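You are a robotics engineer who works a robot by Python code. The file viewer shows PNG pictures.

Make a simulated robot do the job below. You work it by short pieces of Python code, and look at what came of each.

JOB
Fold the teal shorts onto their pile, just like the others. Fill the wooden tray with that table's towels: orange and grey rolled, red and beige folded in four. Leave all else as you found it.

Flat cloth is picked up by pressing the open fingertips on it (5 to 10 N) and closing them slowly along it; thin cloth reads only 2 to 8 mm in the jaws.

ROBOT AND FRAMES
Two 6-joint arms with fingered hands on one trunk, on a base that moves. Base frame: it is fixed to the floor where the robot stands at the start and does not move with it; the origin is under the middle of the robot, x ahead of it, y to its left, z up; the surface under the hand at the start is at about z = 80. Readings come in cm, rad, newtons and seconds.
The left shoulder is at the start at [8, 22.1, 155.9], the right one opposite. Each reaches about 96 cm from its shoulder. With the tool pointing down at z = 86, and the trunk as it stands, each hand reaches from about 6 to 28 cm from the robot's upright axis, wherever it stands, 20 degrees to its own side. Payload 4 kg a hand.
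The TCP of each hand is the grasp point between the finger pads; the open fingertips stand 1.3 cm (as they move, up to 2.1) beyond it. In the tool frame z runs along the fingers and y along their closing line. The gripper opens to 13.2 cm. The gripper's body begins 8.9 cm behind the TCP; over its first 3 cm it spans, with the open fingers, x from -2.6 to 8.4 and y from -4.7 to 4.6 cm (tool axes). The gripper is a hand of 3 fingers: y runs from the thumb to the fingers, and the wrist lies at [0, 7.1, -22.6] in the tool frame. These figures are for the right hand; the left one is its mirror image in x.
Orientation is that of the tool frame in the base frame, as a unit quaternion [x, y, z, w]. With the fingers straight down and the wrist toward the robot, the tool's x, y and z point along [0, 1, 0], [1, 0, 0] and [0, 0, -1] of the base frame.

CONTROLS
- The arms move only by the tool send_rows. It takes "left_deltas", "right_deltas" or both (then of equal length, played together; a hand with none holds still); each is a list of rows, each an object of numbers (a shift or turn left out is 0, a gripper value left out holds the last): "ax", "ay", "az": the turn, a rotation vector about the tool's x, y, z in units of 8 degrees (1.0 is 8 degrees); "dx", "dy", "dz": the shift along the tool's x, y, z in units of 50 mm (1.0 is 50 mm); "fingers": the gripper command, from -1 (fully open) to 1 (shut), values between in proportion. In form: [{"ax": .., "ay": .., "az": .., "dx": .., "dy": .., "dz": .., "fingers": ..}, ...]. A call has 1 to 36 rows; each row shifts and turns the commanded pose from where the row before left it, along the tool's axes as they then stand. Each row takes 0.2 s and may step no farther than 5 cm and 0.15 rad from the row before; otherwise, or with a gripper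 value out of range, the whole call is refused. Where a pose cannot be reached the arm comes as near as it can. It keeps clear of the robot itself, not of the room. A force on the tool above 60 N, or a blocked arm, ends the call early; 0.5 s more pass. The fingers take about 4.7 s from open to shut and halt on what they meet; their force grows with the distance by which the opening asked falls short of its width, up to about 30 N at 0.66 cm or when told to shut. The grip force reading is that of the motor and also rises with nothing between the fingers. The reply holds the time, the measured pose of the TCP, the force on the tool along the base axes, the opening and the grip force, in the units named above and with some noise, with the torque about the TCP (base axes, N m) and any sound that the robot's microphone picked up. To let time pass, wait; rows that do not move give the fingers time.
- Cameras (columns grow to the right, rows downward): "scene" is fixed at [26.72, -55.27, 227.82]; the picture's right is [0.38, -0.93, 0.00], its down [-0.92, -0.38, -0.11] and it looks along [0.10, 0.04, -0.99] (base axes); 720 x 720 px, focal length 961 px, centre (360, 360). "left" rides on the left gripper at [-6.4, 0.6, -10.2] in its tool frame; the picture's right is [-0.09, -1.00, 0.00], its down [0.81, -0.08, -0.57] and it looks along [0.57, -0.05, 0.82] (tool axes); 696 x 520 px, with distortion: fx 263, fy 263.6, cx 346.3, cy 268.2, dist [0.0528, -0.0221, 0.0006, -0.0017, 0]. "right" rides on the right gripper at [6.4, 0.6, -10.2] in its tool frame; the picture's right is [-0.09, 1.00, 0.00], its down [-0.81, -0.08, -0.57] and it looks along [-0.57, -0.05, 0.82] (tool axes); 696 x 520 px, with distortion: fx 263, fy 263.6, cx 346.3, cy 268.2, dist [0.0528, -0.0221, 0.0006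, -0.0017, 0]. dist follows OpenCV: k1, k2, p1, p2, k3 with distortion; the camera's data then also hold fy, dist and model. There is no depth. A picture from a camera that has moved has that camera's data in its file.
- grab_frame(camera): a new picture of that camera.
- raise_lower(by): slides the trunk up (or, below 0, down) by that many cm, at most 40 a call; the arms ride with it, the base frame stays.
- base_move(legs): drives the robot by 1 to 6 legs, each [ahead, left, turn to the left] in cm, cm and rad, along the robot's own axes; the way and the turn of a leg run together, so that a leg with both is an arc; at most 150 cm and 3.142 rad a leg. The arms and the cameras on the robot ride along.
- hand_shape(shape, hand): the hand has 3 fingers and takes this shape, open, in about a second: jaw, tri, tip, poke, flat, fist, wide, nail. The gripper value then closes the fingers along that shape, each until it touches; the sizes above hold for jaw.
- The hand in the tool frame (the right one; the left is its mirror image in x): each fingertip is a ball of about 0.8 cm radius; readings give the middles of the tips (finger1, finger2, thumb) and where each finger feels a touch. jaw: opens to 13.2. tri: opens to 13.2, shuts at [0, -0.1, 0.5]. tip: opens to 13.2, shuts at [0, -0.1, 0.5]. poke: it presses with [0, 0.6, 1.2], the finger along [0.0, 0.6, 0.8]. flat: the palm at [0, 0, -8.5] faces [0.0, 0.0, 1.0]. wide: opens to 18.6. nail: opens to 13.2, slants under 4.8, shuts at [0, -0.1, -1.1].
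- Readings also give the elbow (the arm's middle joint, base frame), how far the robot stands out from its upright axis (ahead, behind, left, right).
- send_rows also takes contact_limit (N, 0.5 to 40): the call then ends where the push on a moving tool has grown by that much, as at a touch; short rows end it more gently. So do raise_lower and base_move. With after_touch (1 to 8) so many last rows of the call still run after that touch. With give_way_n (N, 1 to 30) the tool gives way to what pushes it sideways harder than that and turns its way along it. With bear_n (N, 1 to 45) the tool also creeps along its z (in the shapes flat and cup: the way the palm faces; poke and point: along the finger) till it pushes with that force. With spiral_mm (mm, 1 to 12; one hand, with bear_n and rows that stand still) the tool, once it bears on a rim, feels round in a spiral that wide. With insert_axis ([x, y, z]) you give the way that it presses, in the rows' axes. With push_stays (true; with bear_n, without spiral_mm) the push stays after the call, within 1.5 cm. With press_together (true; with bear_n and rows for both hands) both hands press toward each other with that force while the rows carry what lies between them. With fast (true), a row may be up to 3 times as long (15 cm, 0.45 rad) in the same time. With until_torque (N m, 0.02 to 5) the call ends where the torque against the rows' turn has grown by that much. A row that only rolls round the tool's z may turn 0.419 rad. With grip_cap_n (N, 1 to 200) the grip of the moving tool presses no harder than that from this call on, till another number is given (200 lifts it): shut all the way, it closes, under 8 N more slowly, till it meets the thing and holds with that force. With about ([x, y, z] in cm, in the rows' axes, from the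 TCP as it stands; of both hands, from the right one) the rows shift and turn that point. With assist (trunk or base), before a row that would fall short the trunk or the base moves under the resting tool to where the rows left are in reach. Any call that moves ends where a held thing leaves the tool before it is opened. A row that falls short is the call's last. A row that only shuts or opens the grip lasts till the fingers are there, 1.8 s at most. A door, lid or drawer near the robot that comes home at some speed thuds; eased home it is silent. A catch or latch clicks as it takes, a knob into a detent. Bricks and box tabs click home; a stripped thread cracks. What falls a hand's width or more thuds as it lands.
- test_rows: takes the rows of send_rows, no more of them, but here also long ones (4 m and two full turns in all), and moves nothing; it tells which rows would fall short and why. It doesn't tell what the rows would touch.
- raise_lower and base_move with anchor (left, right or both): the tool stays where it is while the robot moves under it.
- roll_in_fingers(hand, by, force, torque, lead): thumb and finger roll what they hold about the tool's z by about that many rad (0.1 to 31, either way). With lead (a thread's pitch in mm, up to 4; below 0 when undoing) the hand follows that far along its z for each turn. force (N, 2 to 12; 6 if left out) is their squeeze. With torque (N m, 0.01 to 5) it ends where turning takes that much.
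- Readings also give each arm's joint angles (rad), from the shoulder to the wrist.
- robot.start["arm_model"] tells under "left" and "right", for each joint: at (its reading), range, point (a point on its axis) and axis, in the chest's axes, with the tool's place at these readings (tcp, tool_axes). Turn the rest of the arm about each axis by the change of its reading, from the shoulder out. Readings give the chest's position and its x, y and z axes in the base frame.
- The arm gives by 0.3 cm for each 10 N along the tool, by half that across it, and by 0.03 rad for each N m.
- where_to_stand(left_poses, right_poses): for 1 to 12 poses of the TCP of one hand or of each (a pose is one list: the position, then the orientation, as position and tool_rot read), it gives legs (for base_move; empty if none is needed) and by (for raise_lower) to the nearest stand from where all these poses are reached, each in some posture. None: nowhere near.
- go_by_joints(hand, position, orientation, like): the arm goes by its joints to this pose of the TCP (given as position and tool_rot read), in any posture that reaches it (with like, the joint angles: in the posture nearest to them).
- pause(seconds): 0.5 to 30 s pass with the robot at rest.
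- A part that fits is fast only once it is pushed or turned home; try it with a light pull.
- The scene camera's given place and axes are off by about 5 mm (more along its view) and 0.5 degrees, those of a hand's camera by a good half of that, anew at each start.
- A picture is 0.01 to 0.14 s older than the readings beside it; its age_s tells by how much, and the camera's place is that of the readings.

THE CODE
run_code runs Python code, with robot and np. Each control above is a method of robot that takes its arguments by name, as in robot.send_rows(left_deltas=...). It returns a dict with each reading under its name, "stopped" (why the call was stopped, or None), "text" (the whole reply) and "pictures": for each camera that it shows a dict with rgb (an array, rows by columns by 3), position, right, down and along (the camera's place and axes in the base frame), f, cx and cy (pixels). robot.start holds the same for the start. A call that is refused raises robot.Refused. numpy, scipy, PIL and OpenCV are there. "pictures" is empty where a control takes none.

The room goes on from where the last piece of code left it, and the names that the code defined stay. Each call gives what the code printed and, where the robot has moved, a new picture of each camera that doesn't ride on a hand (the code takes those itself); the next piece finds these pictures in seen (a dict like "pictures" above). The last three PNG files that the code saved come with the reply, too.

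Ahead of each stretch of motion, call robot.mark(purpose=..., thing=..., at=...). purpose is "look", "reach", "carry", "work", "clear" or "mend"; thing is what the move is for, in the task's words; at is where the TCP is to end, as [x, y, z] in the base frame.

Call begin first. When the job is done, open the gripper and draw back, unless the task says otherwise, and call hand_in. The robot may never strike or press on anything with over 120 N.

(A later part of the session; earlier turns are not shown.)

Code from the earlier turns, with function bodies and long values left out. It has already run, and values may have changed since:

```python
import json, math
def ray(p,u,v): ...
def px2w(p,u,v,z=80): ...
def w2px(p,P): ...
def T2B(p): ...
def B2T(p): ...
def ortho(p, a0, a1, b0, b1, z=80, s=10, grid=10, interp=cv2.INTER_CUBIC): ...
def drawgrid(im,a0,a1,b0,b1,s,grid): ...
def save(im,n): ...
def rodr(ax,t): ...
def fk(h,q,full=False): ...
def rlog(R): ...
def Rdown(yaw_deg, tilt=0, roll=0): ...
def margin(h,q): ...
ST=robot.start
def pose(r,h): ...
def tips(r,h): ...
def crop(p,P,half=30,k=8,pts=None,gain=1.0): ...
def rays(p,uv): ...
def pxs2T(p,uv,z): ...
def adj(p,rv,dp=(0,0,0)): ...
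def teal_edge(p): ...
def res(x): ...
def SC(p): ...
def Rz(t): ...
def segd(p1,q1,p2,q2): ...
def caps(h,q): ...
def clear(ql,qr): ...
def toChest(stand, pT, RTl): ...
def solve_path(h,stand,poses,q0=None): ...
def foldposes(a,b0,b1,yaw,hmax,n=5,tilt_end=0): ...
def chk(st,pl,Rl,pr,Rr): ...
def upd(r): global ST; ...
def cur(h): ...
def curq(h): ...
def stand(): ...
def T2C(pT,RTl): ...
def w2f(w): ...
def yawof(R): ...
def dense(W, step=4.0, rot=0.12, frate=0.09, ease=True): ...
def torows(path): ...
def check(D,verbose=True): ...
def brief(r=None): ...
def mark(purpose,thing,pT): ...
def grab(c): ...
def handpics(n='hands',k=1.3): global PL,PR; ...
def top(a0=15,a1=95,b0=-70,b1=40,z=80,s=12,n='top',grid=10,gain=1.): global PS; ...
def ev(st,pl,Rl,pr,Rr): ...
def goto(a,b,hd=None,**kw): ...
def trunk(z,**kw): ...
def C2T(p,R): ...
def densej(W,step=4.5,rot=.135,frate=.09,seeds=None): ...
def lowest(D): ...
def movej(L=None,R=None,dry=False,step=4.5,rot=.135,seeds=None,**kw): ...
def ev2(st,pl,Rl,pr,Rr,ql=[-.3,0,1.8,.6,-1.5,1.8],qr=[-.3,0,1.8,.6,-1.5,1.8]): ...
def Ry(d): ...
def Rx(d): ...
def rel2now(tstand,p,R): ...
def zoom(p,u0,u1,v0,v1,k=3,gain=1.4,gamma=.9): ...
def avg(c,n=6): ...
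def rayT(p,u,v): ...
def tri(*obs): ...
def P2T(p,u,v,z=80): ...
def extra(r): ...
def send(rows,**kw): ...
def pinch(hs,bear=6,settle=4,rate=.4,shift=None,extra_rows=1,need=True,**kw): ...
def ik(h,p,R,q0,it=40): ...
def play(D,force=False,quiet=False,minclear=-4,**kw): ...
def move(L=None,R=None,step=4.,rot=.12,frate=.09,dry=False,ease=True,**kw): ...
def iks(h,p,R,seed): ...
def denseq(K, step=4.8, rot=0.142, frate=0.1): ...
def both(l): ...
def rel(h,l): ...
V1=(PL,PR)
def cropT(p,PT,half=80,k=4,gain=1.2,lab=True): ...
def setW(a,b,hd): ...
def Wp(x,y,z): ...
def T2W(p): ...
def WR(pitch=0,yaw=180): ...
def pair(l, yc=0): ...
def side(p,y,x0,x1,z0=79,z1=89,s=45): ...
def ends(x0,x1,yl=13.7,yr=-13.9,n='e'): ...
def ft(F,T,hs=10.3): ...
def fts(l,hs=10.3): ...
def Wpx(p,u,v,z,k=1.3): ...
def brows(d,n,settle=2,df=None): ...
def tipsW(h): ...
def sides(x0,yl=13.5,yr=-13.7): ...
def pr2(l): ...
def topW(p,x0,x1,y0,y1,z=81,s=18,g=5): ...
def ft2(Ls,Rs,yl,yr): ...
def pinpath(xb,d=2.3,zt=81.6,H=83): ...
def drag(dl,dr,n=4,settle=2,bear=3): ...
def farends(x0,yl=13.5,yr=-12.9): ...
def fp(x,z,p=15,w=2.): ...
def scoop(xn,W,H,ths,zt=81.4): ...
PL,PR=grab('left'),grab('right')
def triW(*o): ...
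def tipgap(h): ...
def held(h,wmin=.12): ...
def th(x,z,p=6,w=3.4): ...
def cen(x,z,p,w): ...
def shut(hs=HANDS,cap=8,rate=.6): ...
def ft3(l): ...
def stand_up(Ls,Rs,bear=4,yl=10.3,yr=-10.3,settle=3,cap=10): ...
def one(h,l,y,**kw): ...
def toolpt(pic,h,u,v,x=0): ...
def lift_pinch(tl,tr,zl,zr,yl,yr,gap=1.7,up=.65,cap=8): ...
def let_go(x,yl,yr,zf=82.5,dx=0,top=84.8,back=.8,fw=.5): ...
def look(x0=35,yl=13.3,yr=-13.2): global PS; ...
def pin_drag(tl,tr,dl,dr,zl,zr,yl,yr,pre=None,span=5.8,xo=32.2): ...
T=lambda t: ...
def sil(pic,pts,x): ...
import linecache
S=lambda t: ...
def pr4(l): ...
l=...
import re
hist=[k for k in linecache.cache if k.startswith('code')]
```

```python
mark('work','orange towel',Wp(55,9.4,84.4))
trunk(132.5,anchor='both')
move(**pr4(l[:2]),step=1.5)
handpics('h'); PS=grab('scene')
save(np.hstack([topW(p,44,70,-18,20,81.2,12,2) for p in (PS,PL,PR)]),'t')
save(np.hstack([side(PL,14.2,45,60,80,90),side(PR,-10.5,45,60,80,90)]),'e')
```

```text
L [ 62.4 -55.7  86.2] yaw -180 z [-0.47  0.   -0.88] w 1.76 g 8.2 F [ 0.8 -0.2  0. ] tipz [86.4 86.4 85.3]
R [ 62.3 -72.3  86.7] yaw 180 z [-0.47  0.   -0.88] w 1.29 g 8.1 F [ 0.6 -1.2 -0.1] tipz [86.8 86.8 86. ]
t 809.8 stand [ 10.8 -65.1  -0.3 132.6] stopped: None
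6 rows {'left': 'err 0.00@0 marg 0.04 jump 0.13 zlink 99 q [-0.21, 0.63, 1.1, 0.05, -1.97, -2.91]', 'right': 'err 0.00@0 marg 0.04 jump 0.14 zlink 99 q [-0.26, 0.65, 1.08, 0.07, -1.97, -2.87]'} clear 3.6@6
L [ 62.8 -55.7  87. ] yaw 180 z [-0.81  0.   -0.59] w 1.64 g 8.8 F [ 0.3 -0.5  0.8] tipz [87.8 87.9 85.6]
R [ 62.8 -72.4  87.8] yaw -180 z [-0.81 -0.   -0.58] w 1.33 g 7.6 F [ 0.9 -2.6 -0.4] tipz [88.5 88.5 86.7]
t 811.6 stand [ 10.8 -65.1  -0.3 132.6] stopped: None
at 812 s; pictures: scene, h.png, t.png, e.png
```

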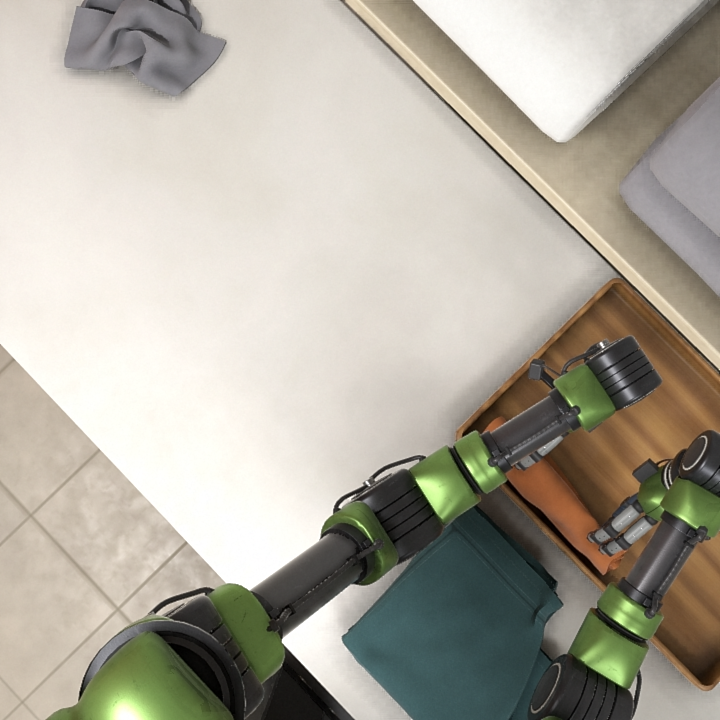

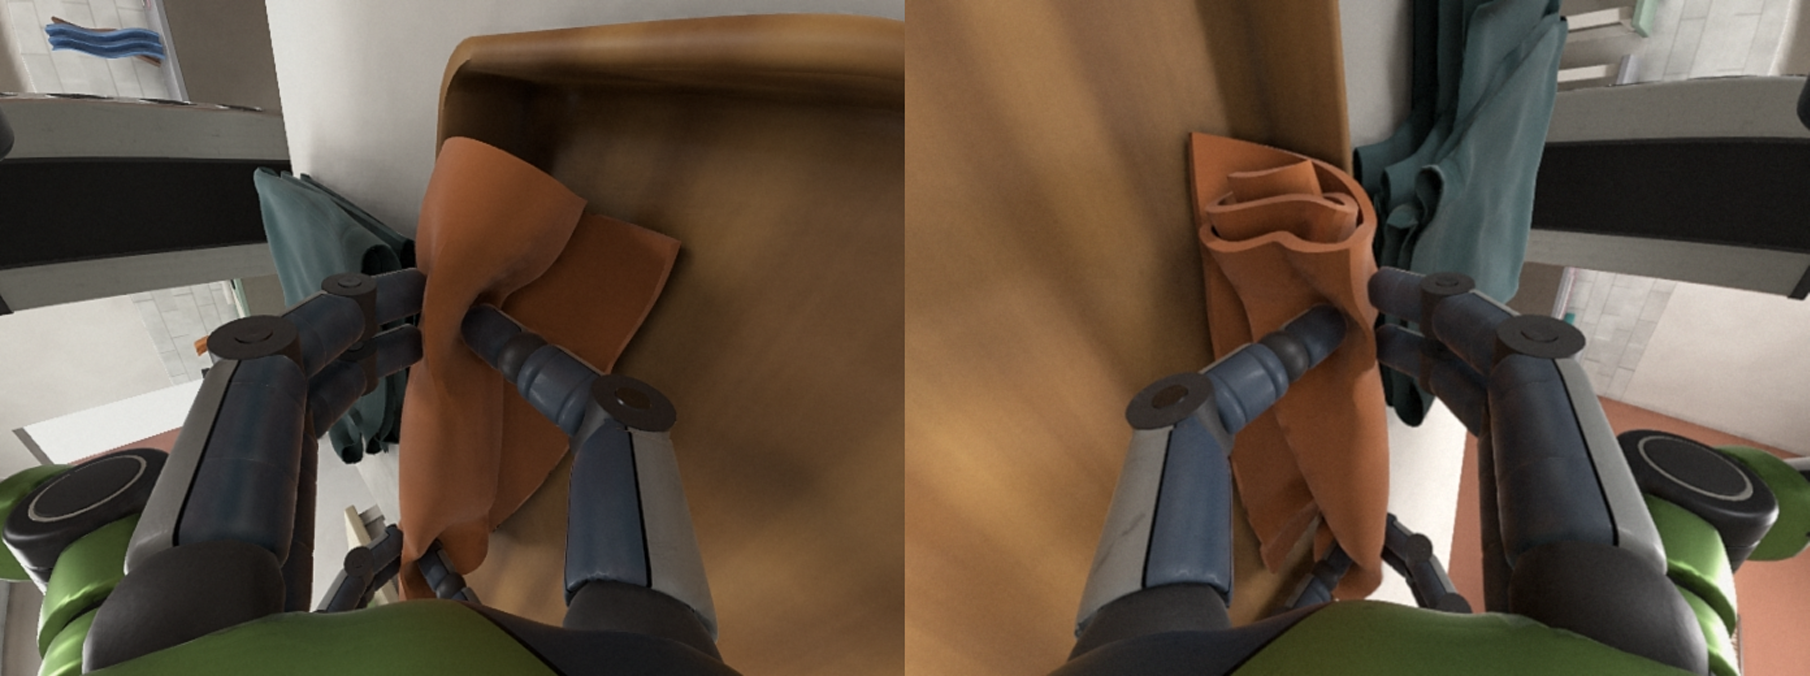

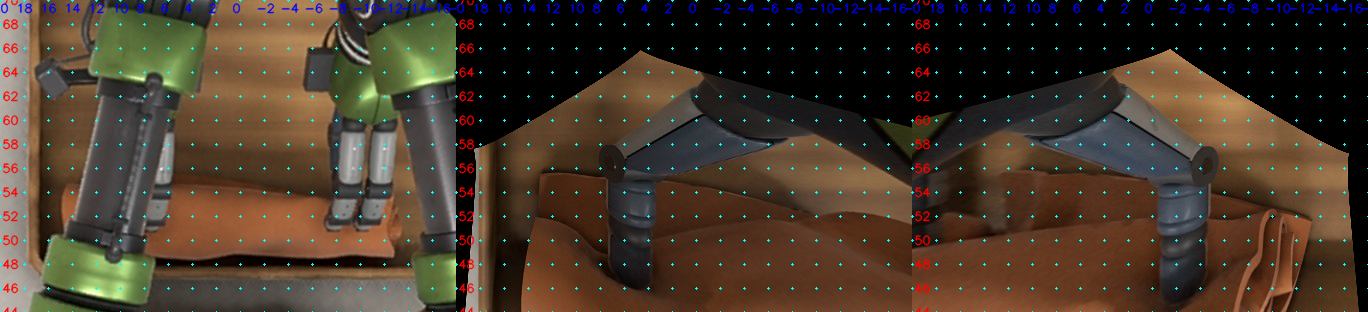

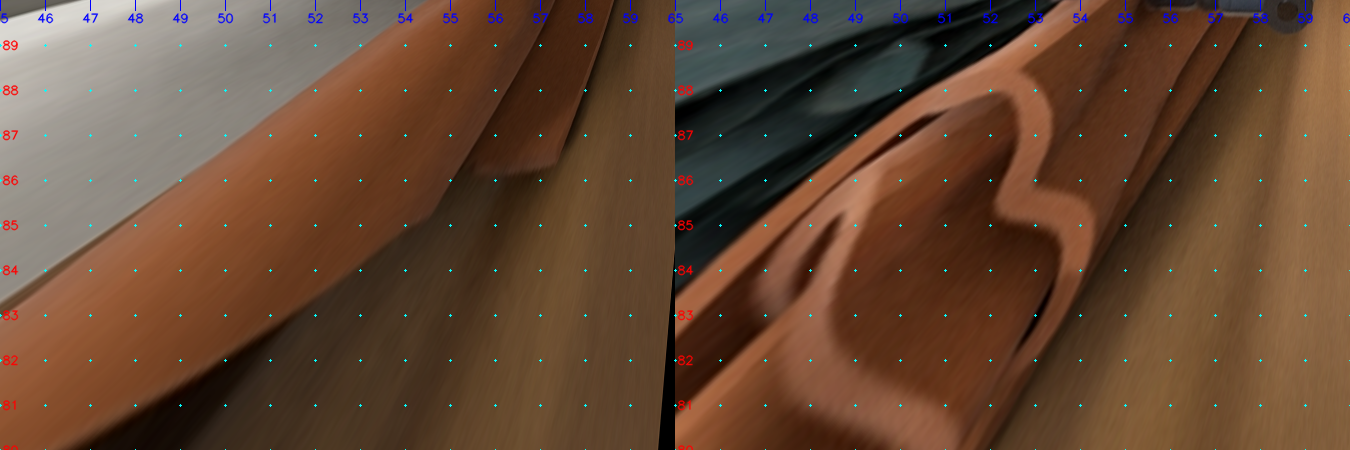

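```python
move(**pr4([((53.0,86.1),(53.0,86.7),-56,9.4,-7.2),((54.5,85.2),(54.6,85.6),-58,9.4,-7.2),((55.5,84.2),(55.6,84.4),-59,9.4,-7.2)]),step=1.2)
handpics('h'); PS=grab('scene')
save(np.hstack([topW(p,44,70,-18,20,81.2,12,2) for p in (PS,PL,PR)]),'t')
save(np.hstack([side(PL,14.2,45,60,80,90),side(PR,-10.8,45,60,80,90)]),'e')
```

```text
7 rows {'left': 'err 0.01@1 marg 0.05 jump 0.12 zlink 102 q [-0.19, 0.88, 0.51, 0.06, -1.72, -2.94]', 'right': 'err 0.01@5 marg 0.05 jump 0.14 zlink 102 q [-0.24, 0.96, 0.36, 0.08, -1.64, -2.92]'} clear 3.5@0
L [ 66.3 -55.8  84.1] yaw 180 z [-0.86  0.   -0.52] w 1.64 g 7.6 F [1.  0.2 1.8] tipz [85.  85.1 82.8]
R [ 66.7 -72.2  84.3] yaw 180 z [-0.85  0.   -0.52] w 1.33 g 7.8 F [ 1.5 -2.6 -0.4] tipz [85.  85.  83.1]
t 814.5 stand [ 10.8 -65.1  -0.3 132.6] stopped: None
at 814 s; pictures: scene, h.png, t.png, e.png
```

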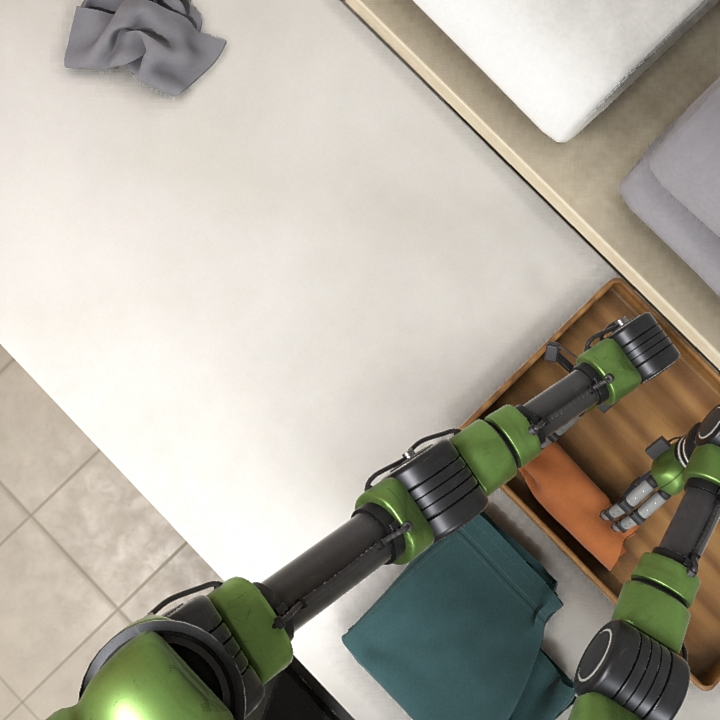

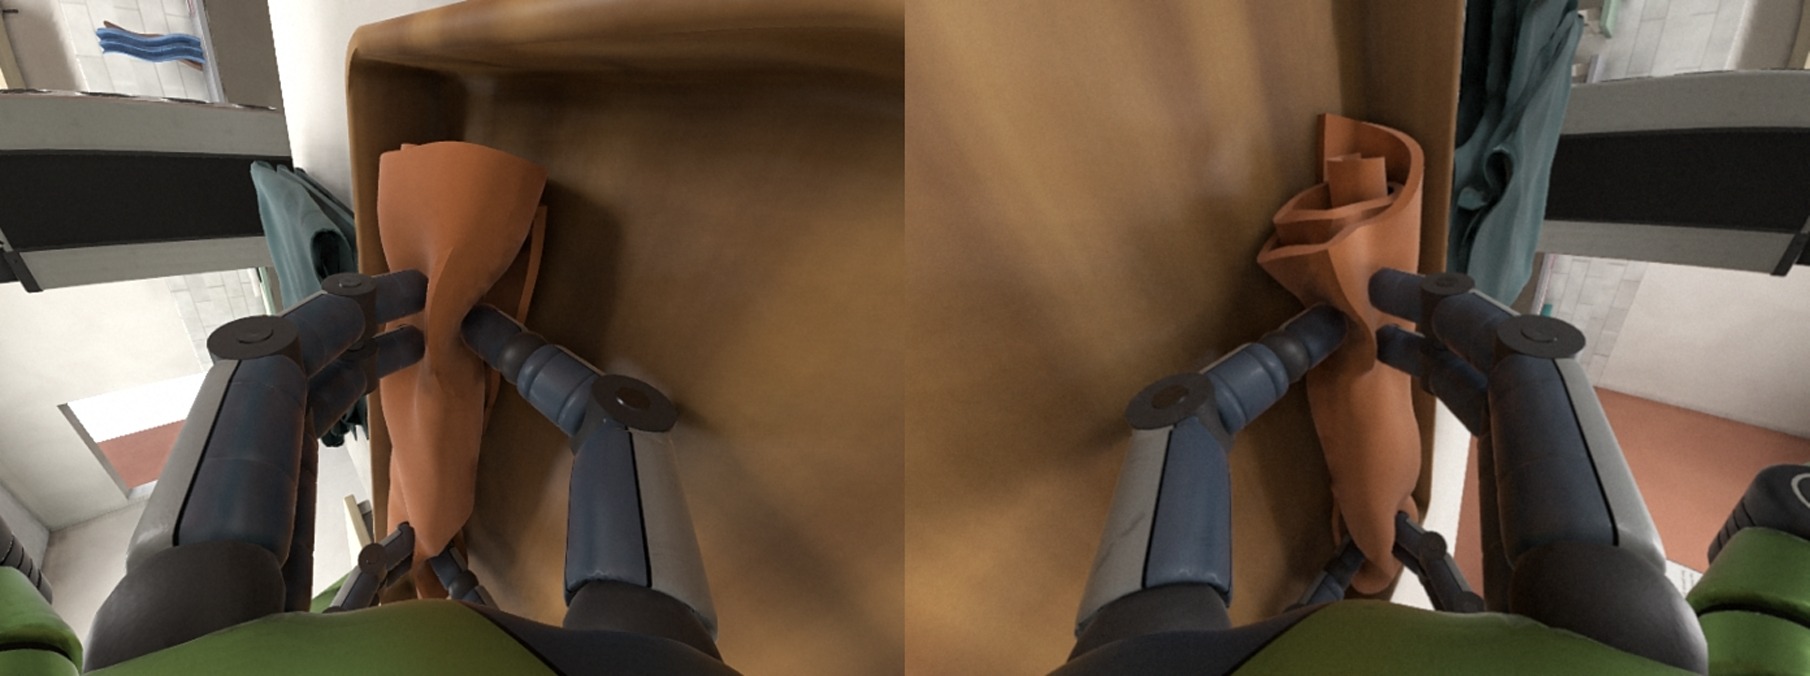

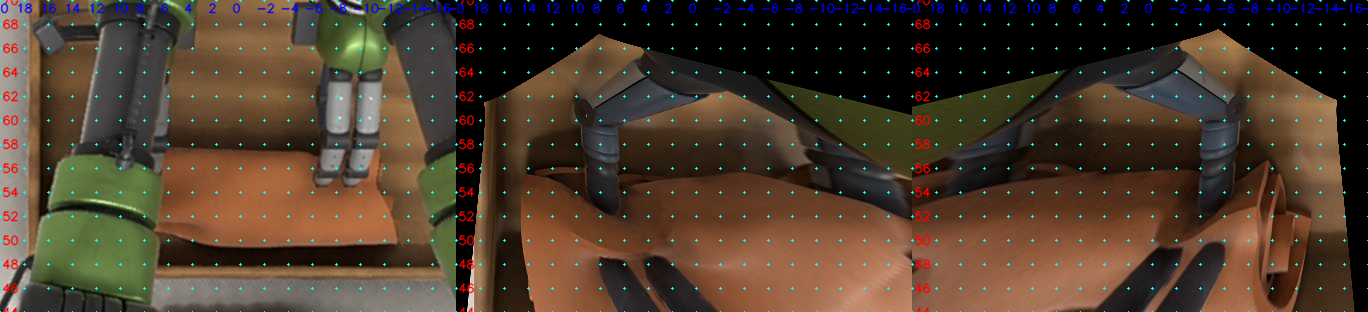

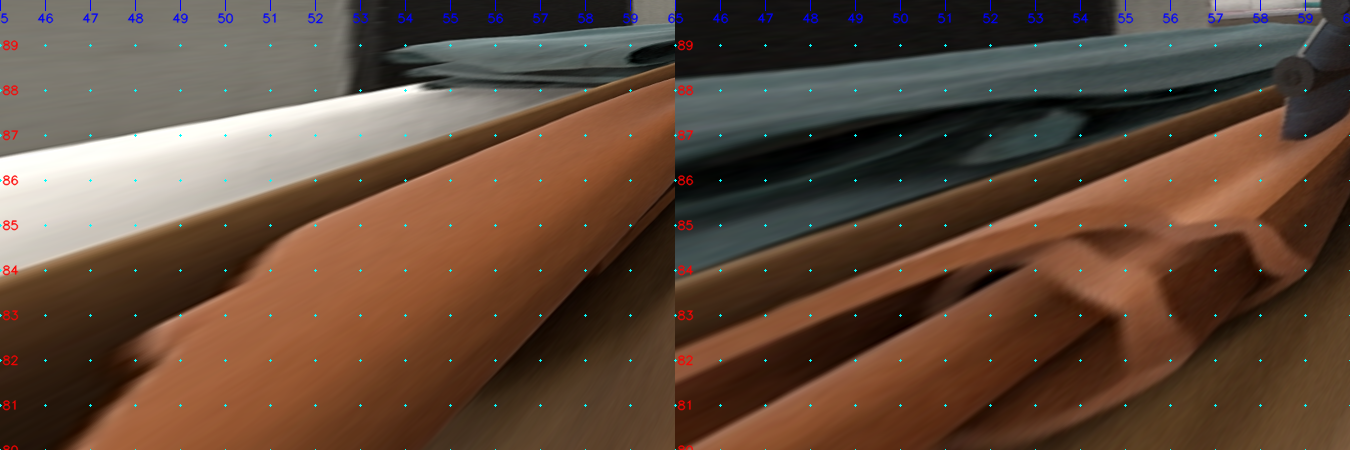

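```python
print(tipsW('left'),tipsW('right'))
mark('clear','orange towel',Wp(57,9.4,89))
S=[((54.6,84.8),(56.9,82.75)),((55.0,84.5),(58.6,82.7)),((55.0,84.4),(60.0,82.9)),((55.0,86.2),(60.2,85.6)),((54.5,89),(60,89))]
move(**ft2(S,S,9.4,-7.2),step=1.3,frate=.07)
handpics('h'); PS=grab('scene')
save(np.hstack([topW(p,44,70,-18,20,83,12,2) for p in (PS,PL,PR)]),'t')
save(np.hstack([side(PL,14.2,45,60,80,90),side(PR,-11,45,60,80,90)]),'e')
```

```text
[[54.3 10.6 85. ]
 [54.4  8.1 85.1]
 [56.1  9.3 82.8]] [[54.8 -8.3 85. ]
 [54.8 -5.9 85. ]
 [56.3 -7.1 83.1]]
15 rows {'left': 'err 0.00@15 marg 0.06 jump 0.16 zlink 97 q [-0.29, 0.25, 1.88, -0.19, -1.45, -2.89]', 'right': 'err 0.00@0 marg 0.09 jump 0.20 zlink 98 q [-0.34, 0.27, 1.85, -0.22, -1.45, -2.85]'} clear 3.4@0
L [ 68.1 -55.7  89.5] yaw 180 z [-0.01 -0.   -1.  ] w 3.9 g 0.1 F [ 0.6 -0.5 -0.5] tipz [89.  89.  89.1]
R [ 67.9 -72.3  89.5] yaw 180 z [-0.01  0.   -1.  ] w 3.9 g 0.1 F [-0.5 -0.2  0.9] tipz [89.1 89.1 89.2]
t 818.7 stand [ 10.8 -65.1  -0.3 132.6] stopped: None
at 819 s; pictures: scene, h.png, t.png, e.png
```

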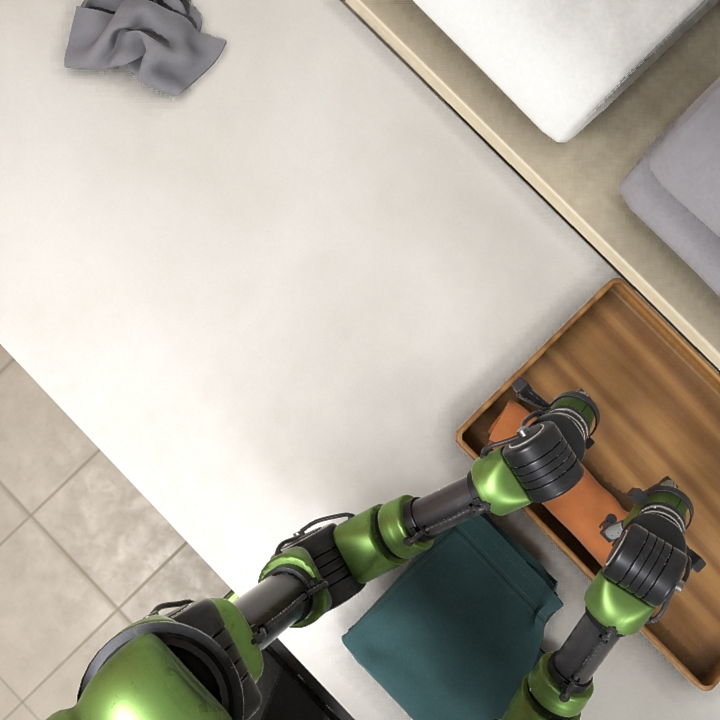

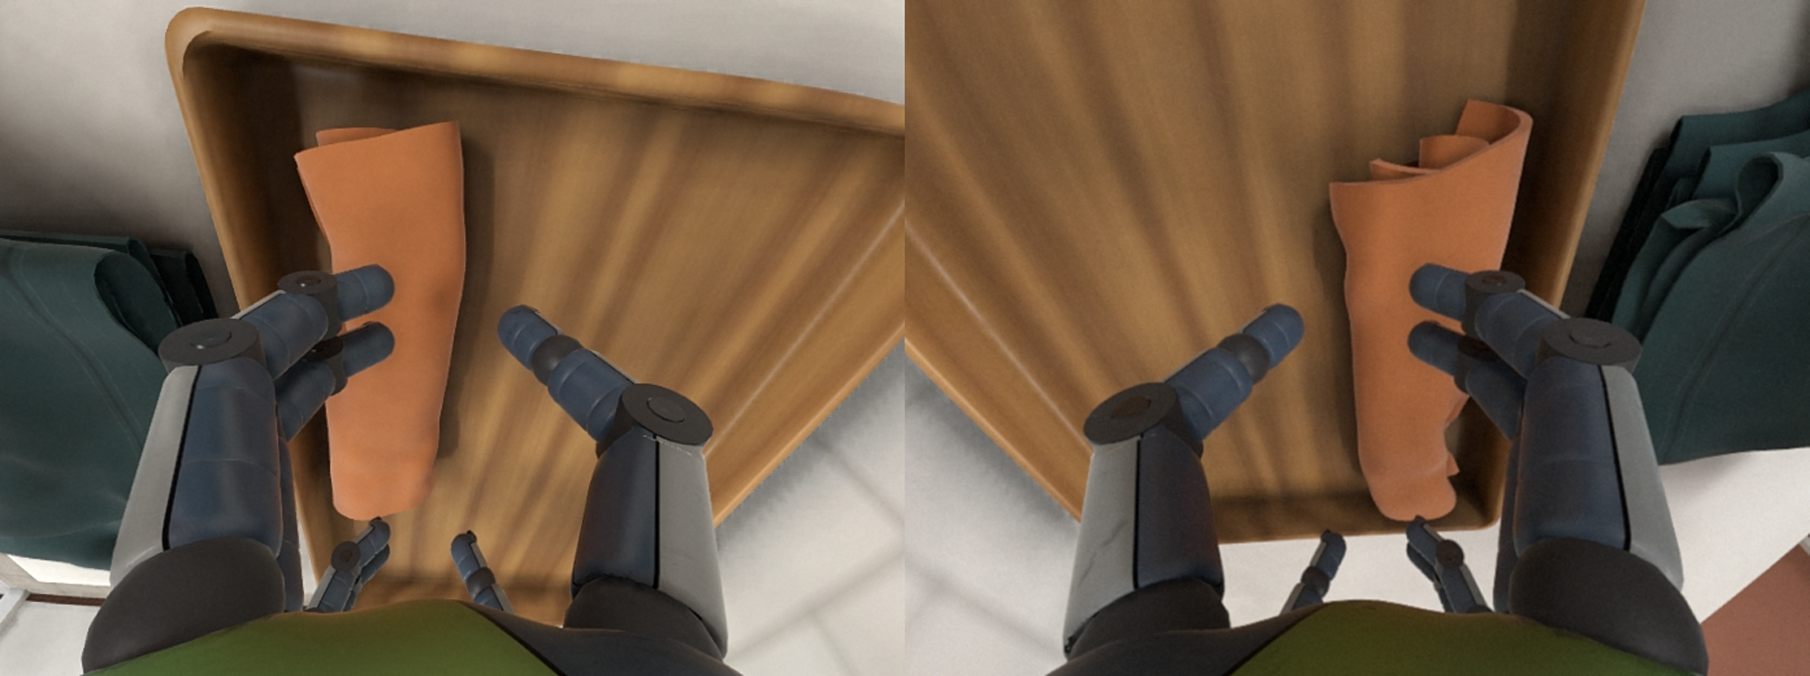

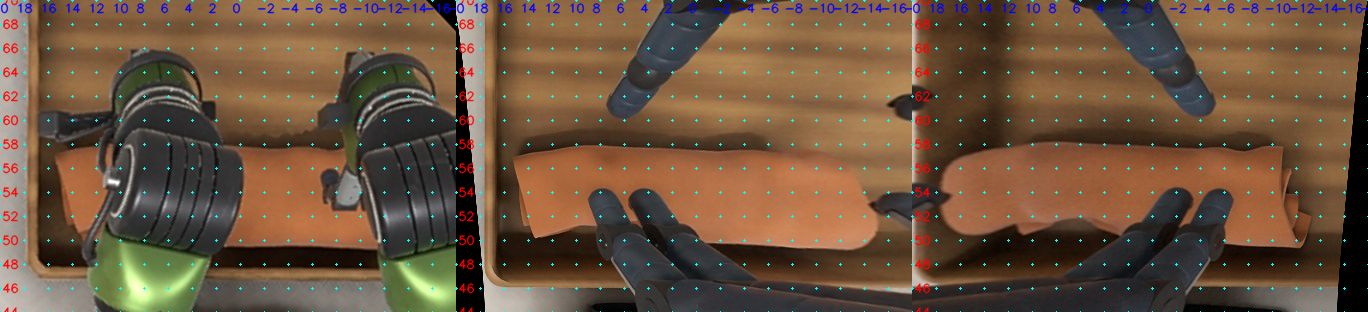

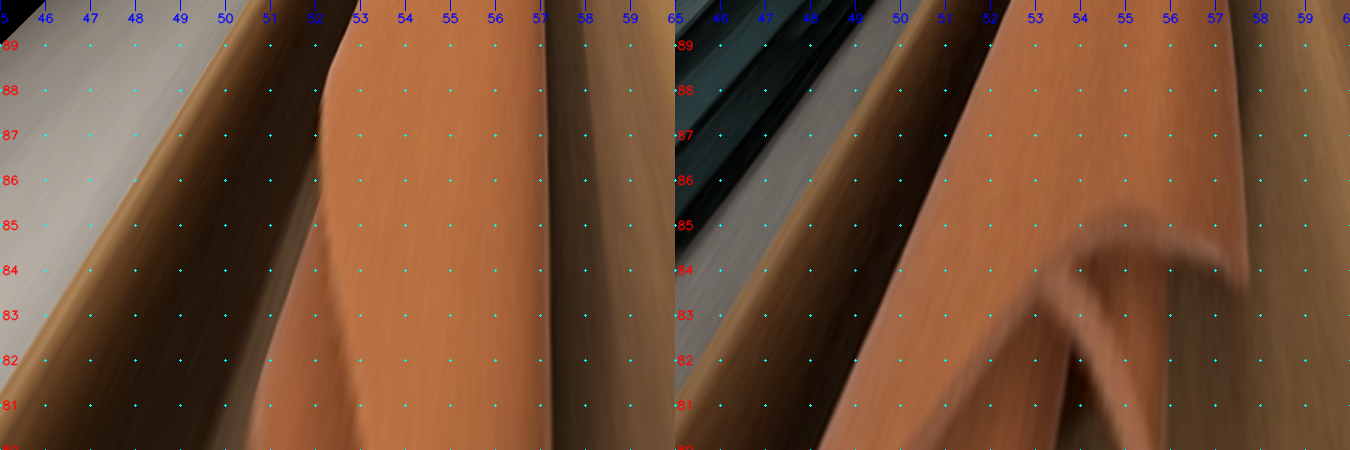

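```python
out=''
for i in range(44,80):
    k='code%d'%i
    if k in linecache.cache:
        src=''.join(linecache.cache[k][2])
        if 'orange' in src: out+='# '+k+'\n'+src[:700]+'\n'
print(len(out)); print(out[:7500])
```

```text
1820
# code66

mark('reach','orange towel',[35,30,106])
D=movej(L=[([36,-54,107],Ry(-12)@Rdown(180),4)],R=[([36,-86,107],Ry(-12)@Rdown(180),4)],dry=True,seeds={'left':Q180,'right':Q180})
D=move(L=[([27,-58,102],Ry(-38)@Rdown(180),4),([36,-56,108],Ry(-22)@Rdown(180),4)],R=[([27,-82,102],Ry(-38)@Rdown(180),4),([36,-84,108],Ry(-22)@Rdown(180),4)],dry=True)

# code70

mark('reach','orange towel',[40.3,27.2,81.5])
move(L=[([38,40,104],Ry(-22)@Rdown(170)),([38,46,103],Ry(-25)@Rdown(-155))],R=[([39.5,22,95],Rdown(180),3.4),([40.3,27.2,87],Rdown(180),3.4)],dry=True)
move(L=[([38,40,104],Ry(-20)@Rdown(-170)),([38,46,103],Ry(-20)@Rdown(-155))],R=[([39.5,22,95],Rdown(180),3.4),([40.3,27.2,87],Rdown(180),3.4)])
handpics('h1',k=1.4)

# code72

mark('carry','orange towel',[48,-28,122])
move(L=[([38,46,103],None),([40,46,105],Ry(-20)@Rdown(-160))],R=[([41,24,88],None),([47,8,112],Ry(-22)@Rdown(180))],step=3.5,quiet=True)
held('right')
goto(-6,-12,0)
top(20,90,-55,45,n='t0',gain=1.1); handpics('h1',k=1.4)

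# code73

mark('work','orange towel',[59,-37,85])
move(R=[([53,-31,99],Ry(-15)@Rdown(180)),([59,-37,88],Ry(-18)@Rdown(180))],step=3)
top(15,85,-55,25,n='t0',gain=1.1); handpics('h1',k=1.4)

# code79
TS=(0,-37,20,143)
Dc=np.array([47.6,-5.1,80]); Ec=np.array([57.7,-31,80])
e=(Ec-Dc)/np.linalg.norm(Ec-Dc); nrm=np.array([e[1],-e[0],0]); print(nrm, math.degrees(math.atan2(nrm[1],nrm[0])))
gl=Dc+e*3.2-nrm*1.3; gr=Ec-e*3.2-nrm*1.3
pl,Rl=rel2now(TS,gl+[0,0,8],Rdown(201,3)); pr,Rr=rel2now(TS,gr+[0,0,8],Rdown(201,3)); print(pl,pr)
mark('clear','orange towel',pr)
move(R=[([71.5,-18.5,88],Ry(-18)@Rdown(176)),(None,None,3.),([69,-19,96],Ry(-18)@Rdown(174)),((pr+[69,-19,104])/2,Ry(-8)@Rdown(176)),(pr,Rr)],
     L=[(None,),(None,),([42,9,90],None,3.),([46,3,89.5],Ry(-8)@Rdown(190)),(pl,Rl)])
top(15,100,-60,50,80.5,8,'t')
at 819 s; pictures: none, as the robot has not moved
```

```python
PS=grab('scene'); save(zoom(PS,40,250,0,120,6,1.3),'z')
top(45,90,5,50,81,18,'t',5,1.2)
save(np.hstack([ortho(V1[0],45,90,10,55,z=82,s=16,grid=5),ortho(V1[1],45,90,10,55,z=82,s=16,grid=5)]),'o')
```

```text
at 819 s; pictures: z.png, t.png, o.png
```

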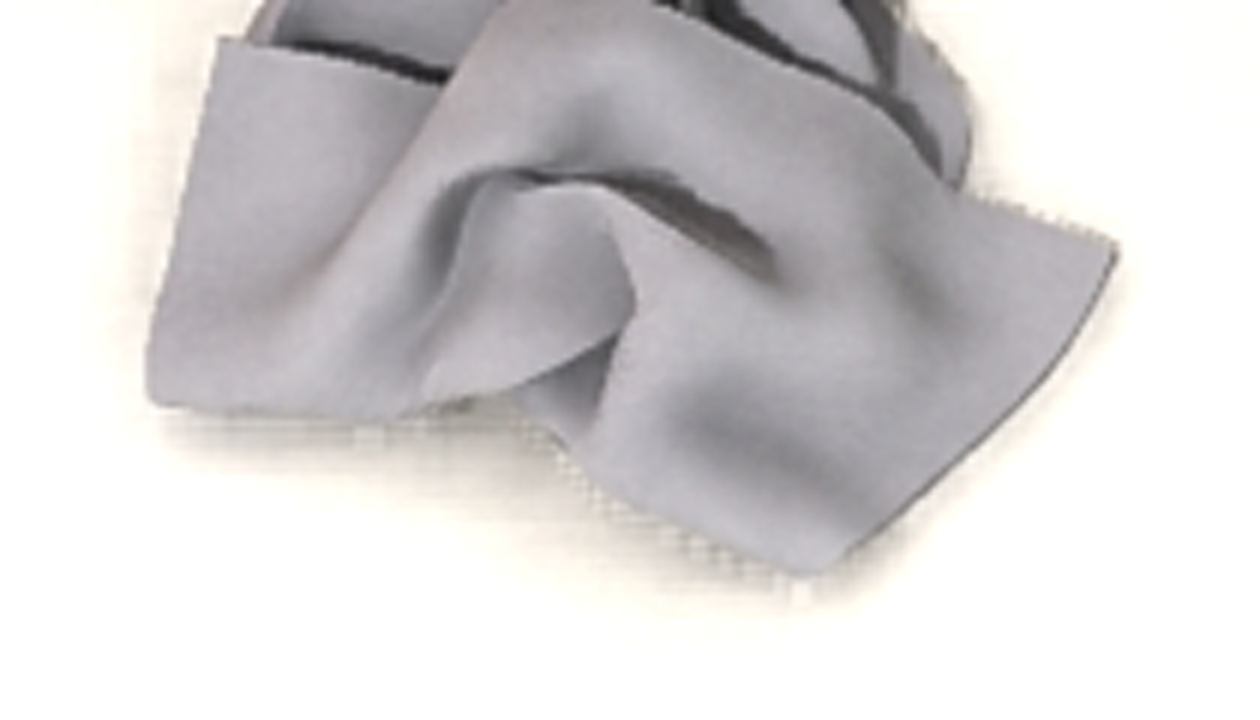

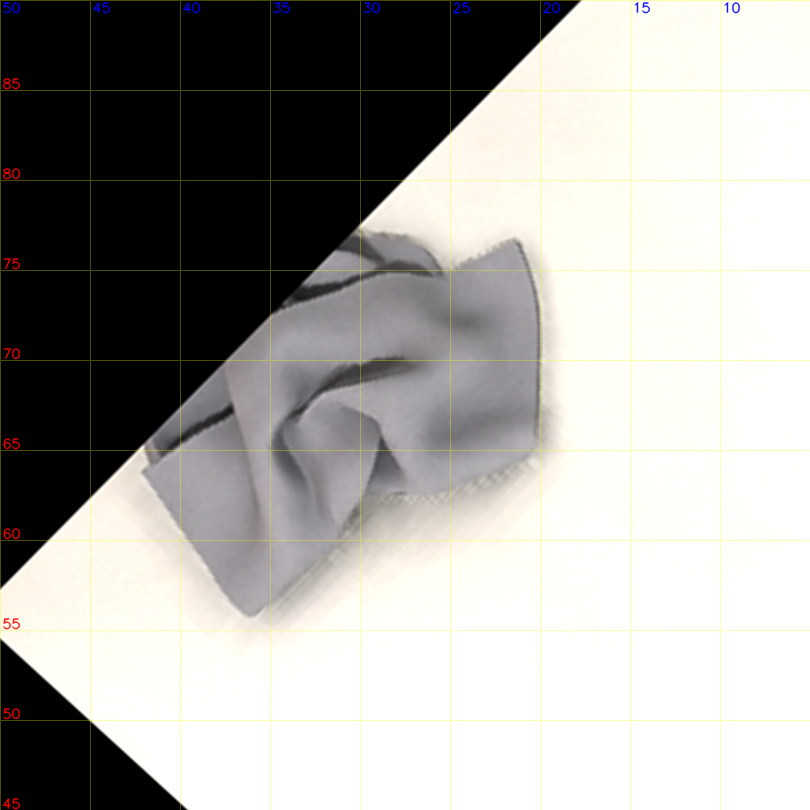

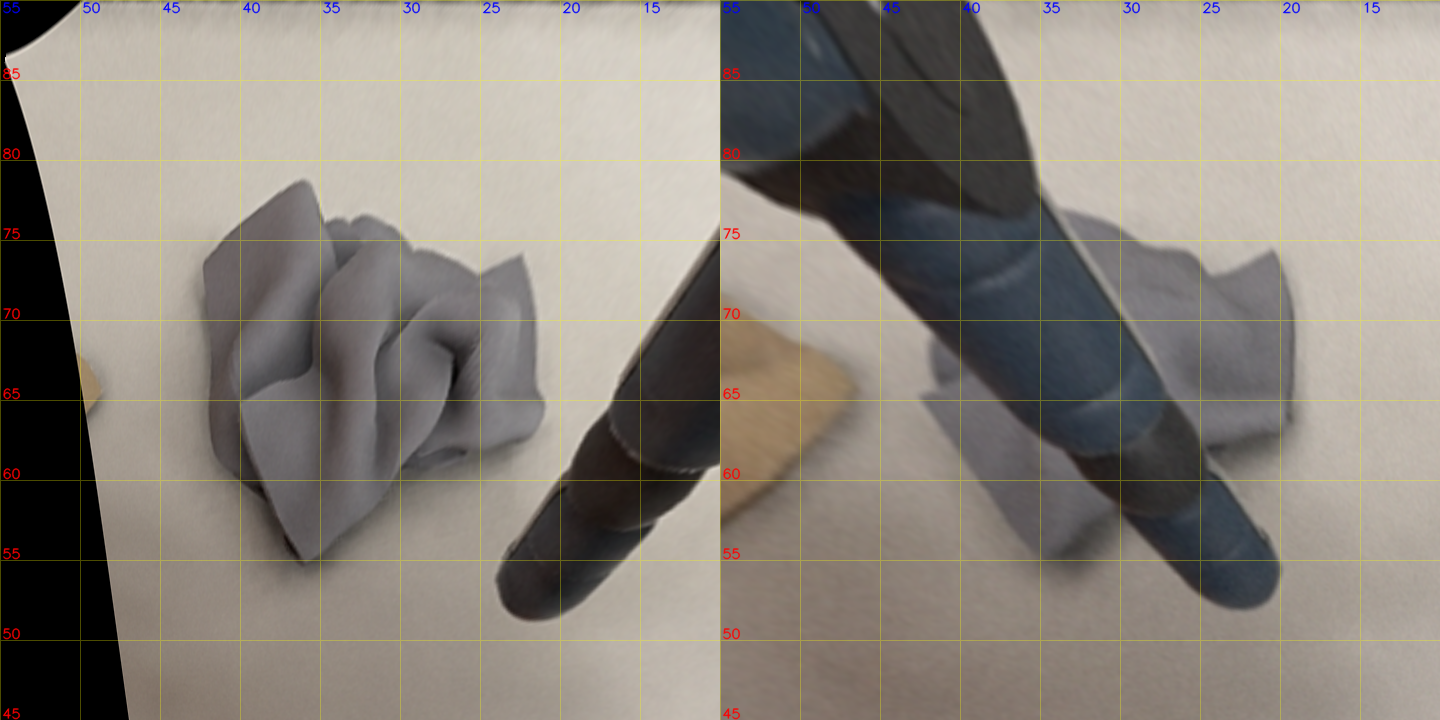

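```python
mark('reach','grey towel',[72,22,97])
trunk(140)
move(**pair([(60,95,2,9.5,3.4),(64,97,5,11.5,3.4)],yc=0),quiet=True)
s=stand()
r=upd(robot.base_move(legs=[[-8,25,0],[float(5.5),float(50),math.radians(18.3)]])) if False else None
def legs_to(pts):
    s=list(stand()[:3]); L=[]
    for a,b,hd in pts:
        t=math.radians(hd-s[2]); d=Rz(-math.radians(s[2])-t/2)@np.array([a-s[0],b-s[1],0])
        if abs(t)>1e-3: d*=(t/2)/math.sin(t/2)
        L.append([float(d[0]),float(d[1]),float(t)]); s=[a,b,hd]
    r=upd(robot.base_move(legs=L)); brief(r); extra(r); return r
legs_to([(2,-45,0),(4,10,18)])
handpics('h'); G1=(PL,PR)
save(np.hstack([ortho(PL,48,85,12,50,z=82,s=18,grid=5),ortho(PR,48,85,12,50,z=82,s=18,grid=5)]),'o')
```

```text
L [ 68.1 -55.7  96.9] yaw 180 z [-0.01 -0.   -1.  ] w 3.9 g 0.2 F [ 1.3 -0.2 -1. ] tipz [96.4 96.4 96.5]
R [ 67.9 -72.3  96.9] yaw 180 z [-0.01  0.   -1.  ] w 3.9 g 0.0 F [-0.3  0.1  1.4] tipz [96.5 96.5 96.5]
t 820.4 stand [ 10.8 -65.1  -0.3 139.9] stopped: None
L [60.7 41.5 97.1] yaw -161 z [ 0.08  0.03 -1.  ] w 3.39 g 0.1 F [ 1.2  0.3 -0.9] tipz [96.4 96.3 97. ]
R [68.1 19.7 97.1] yaw -161 z [ 0.09  0.02 -1.  ] w 3.43 g 0.1 F [-0.6  0.3  1.6] tipz [96.4 96.5 97.1]
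t 826.4 stand [  3.3  10.3  18.2 139.9] stopped: None
at 826 s; pictures: scene, h.png, o.png
```

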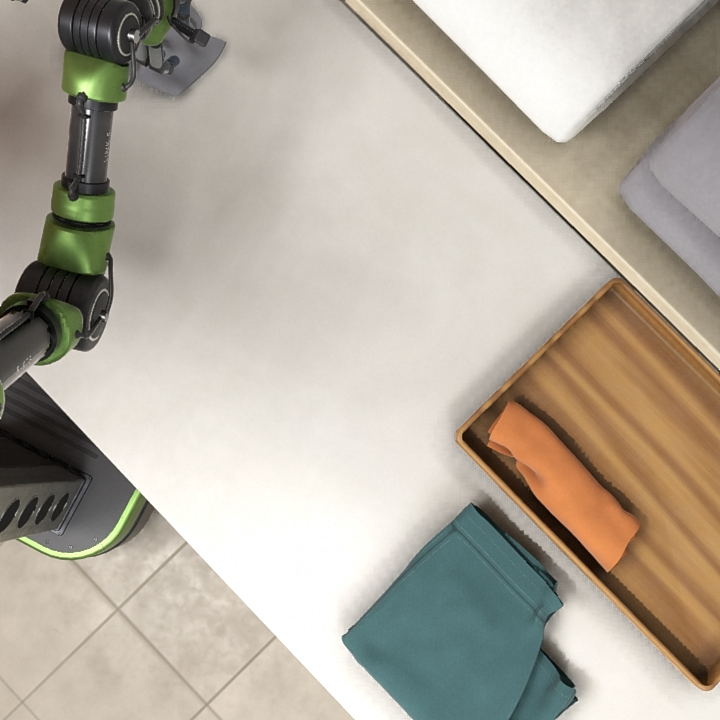

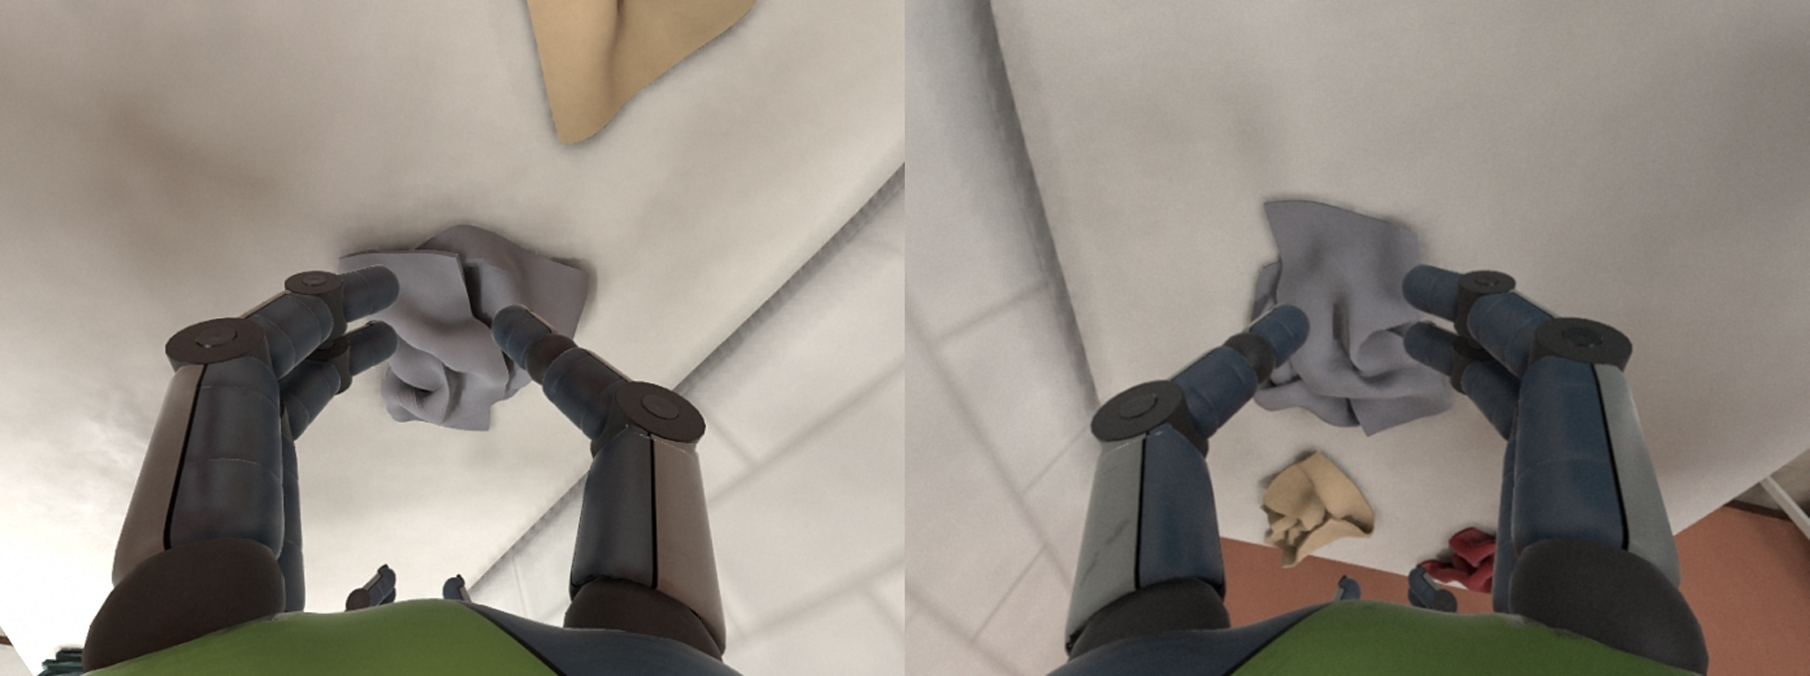

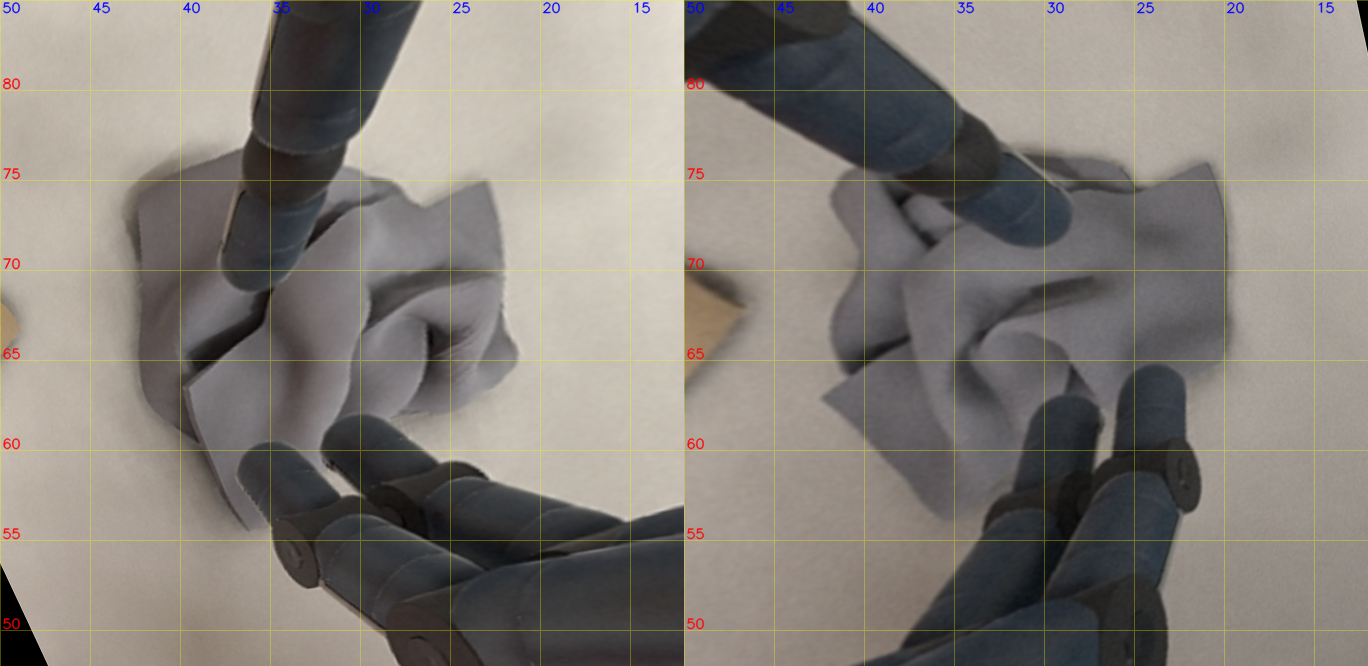

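```python
save(np.hstack([zoom(PL,250,470,160,350,4,1.5),zoom(PR,250,470,140,330,4,1.5)]),'z')
print('Lcorner',tri((PL,460/1.3,254/1.3),(PR,(1367-905)/1.3,436/1.3)))
print('Rcorner',tri((PL,489/1.3,431/1.3),(PR,(1265-905)/1.3,202/1.3)))
print('Lfold',tri((PL,339/1.3,258/1.3),(PR,(1451-905)/1.3,408/1.3)))
```

```text
Lcorner (array([63.3, 40.4, 83.7]), [0.01, 0.01])
Rcorner (array([76.3, 21.3, 80.4]), [0.02, 0.02])
Lfold (array([55.6, 36. , 81.4]), [0.12, 0.12])
at 826 s; pictures: z.png
```

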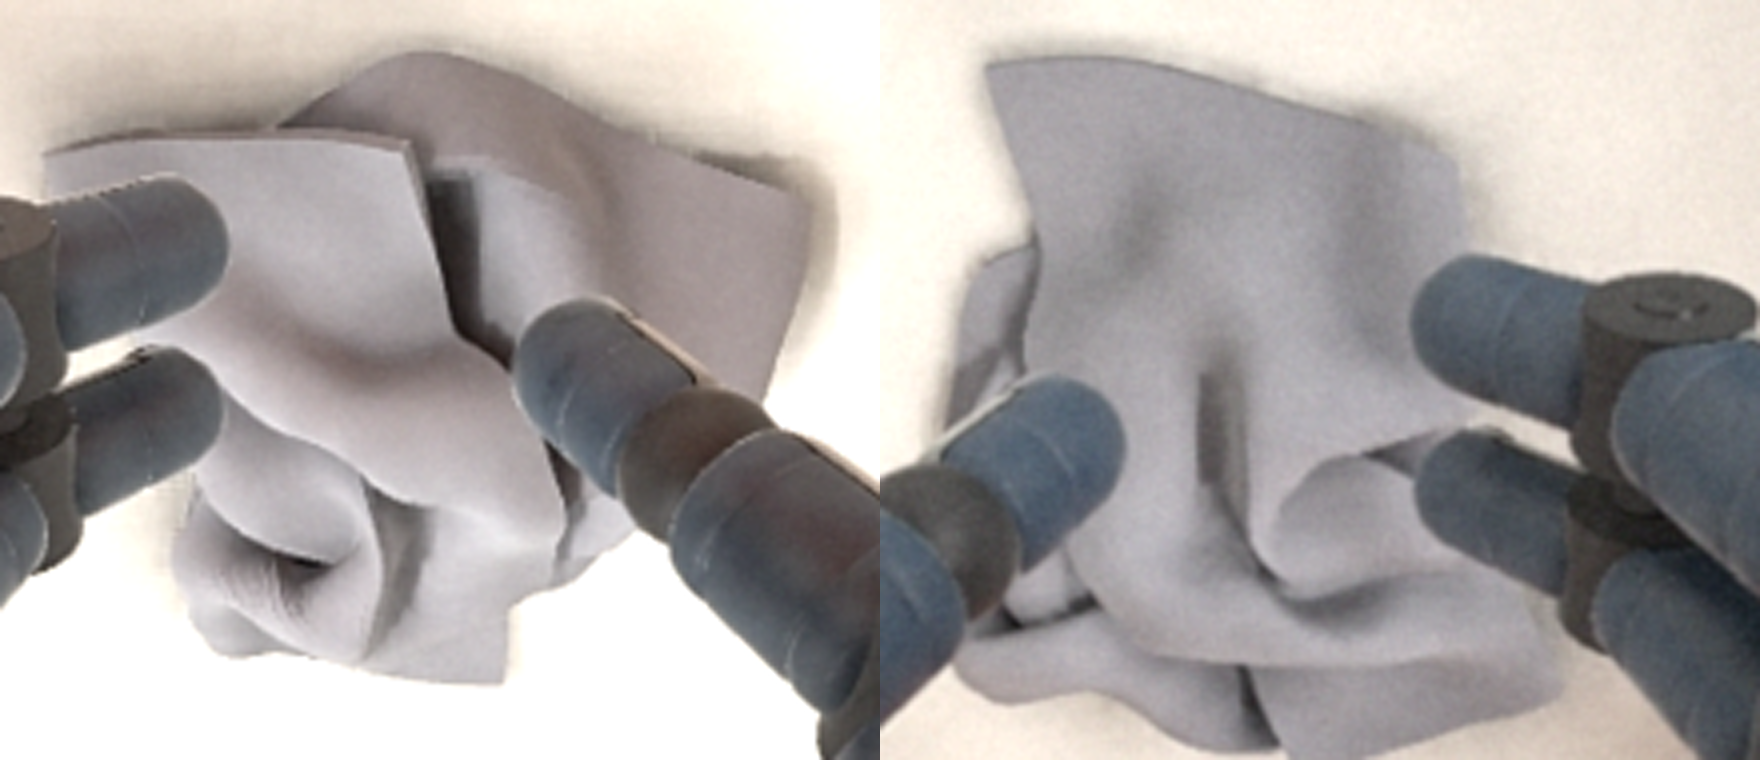

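```python
def YR(hd,pitch=0): return Rz(math.radians(hd))@Ry(-pitch)@Rdown(180)
gl=np.array([63.9,38.1,83.8]); gr=np.array([74.3,23.0,81.8])
for ch in (140,137,135): print(ch,ev2((3.3,10.3,18.2,ch),gl,YR(32,-12),gr,YR(21,0),curq('left'),curq('right')))
```

```text
140 (4.7, 0.41, 0.08, [-0.26, 0.58, 0.99, -0.25, -1.16, -2.59], [-0.21, 0.58, 0.91, -0.14, -0.8, -2.92])
137 (4.7, 0.39, 0.06, [-0.26, 0.58, 1.09, -0.24, -1.24, -2.61], [-0.21, 0.56, 1.02, -0.13, -0.9, -2.94])
135 (4.7, 0.38, 0.05, [-0.26, 0.58, 1.15, -0.24, -1.3, -2.63], [-0.21, 0.56, 1.09, -0.12, -0.96, -2.95])
at 826 s; pictures: none, as the robot has not moved
```

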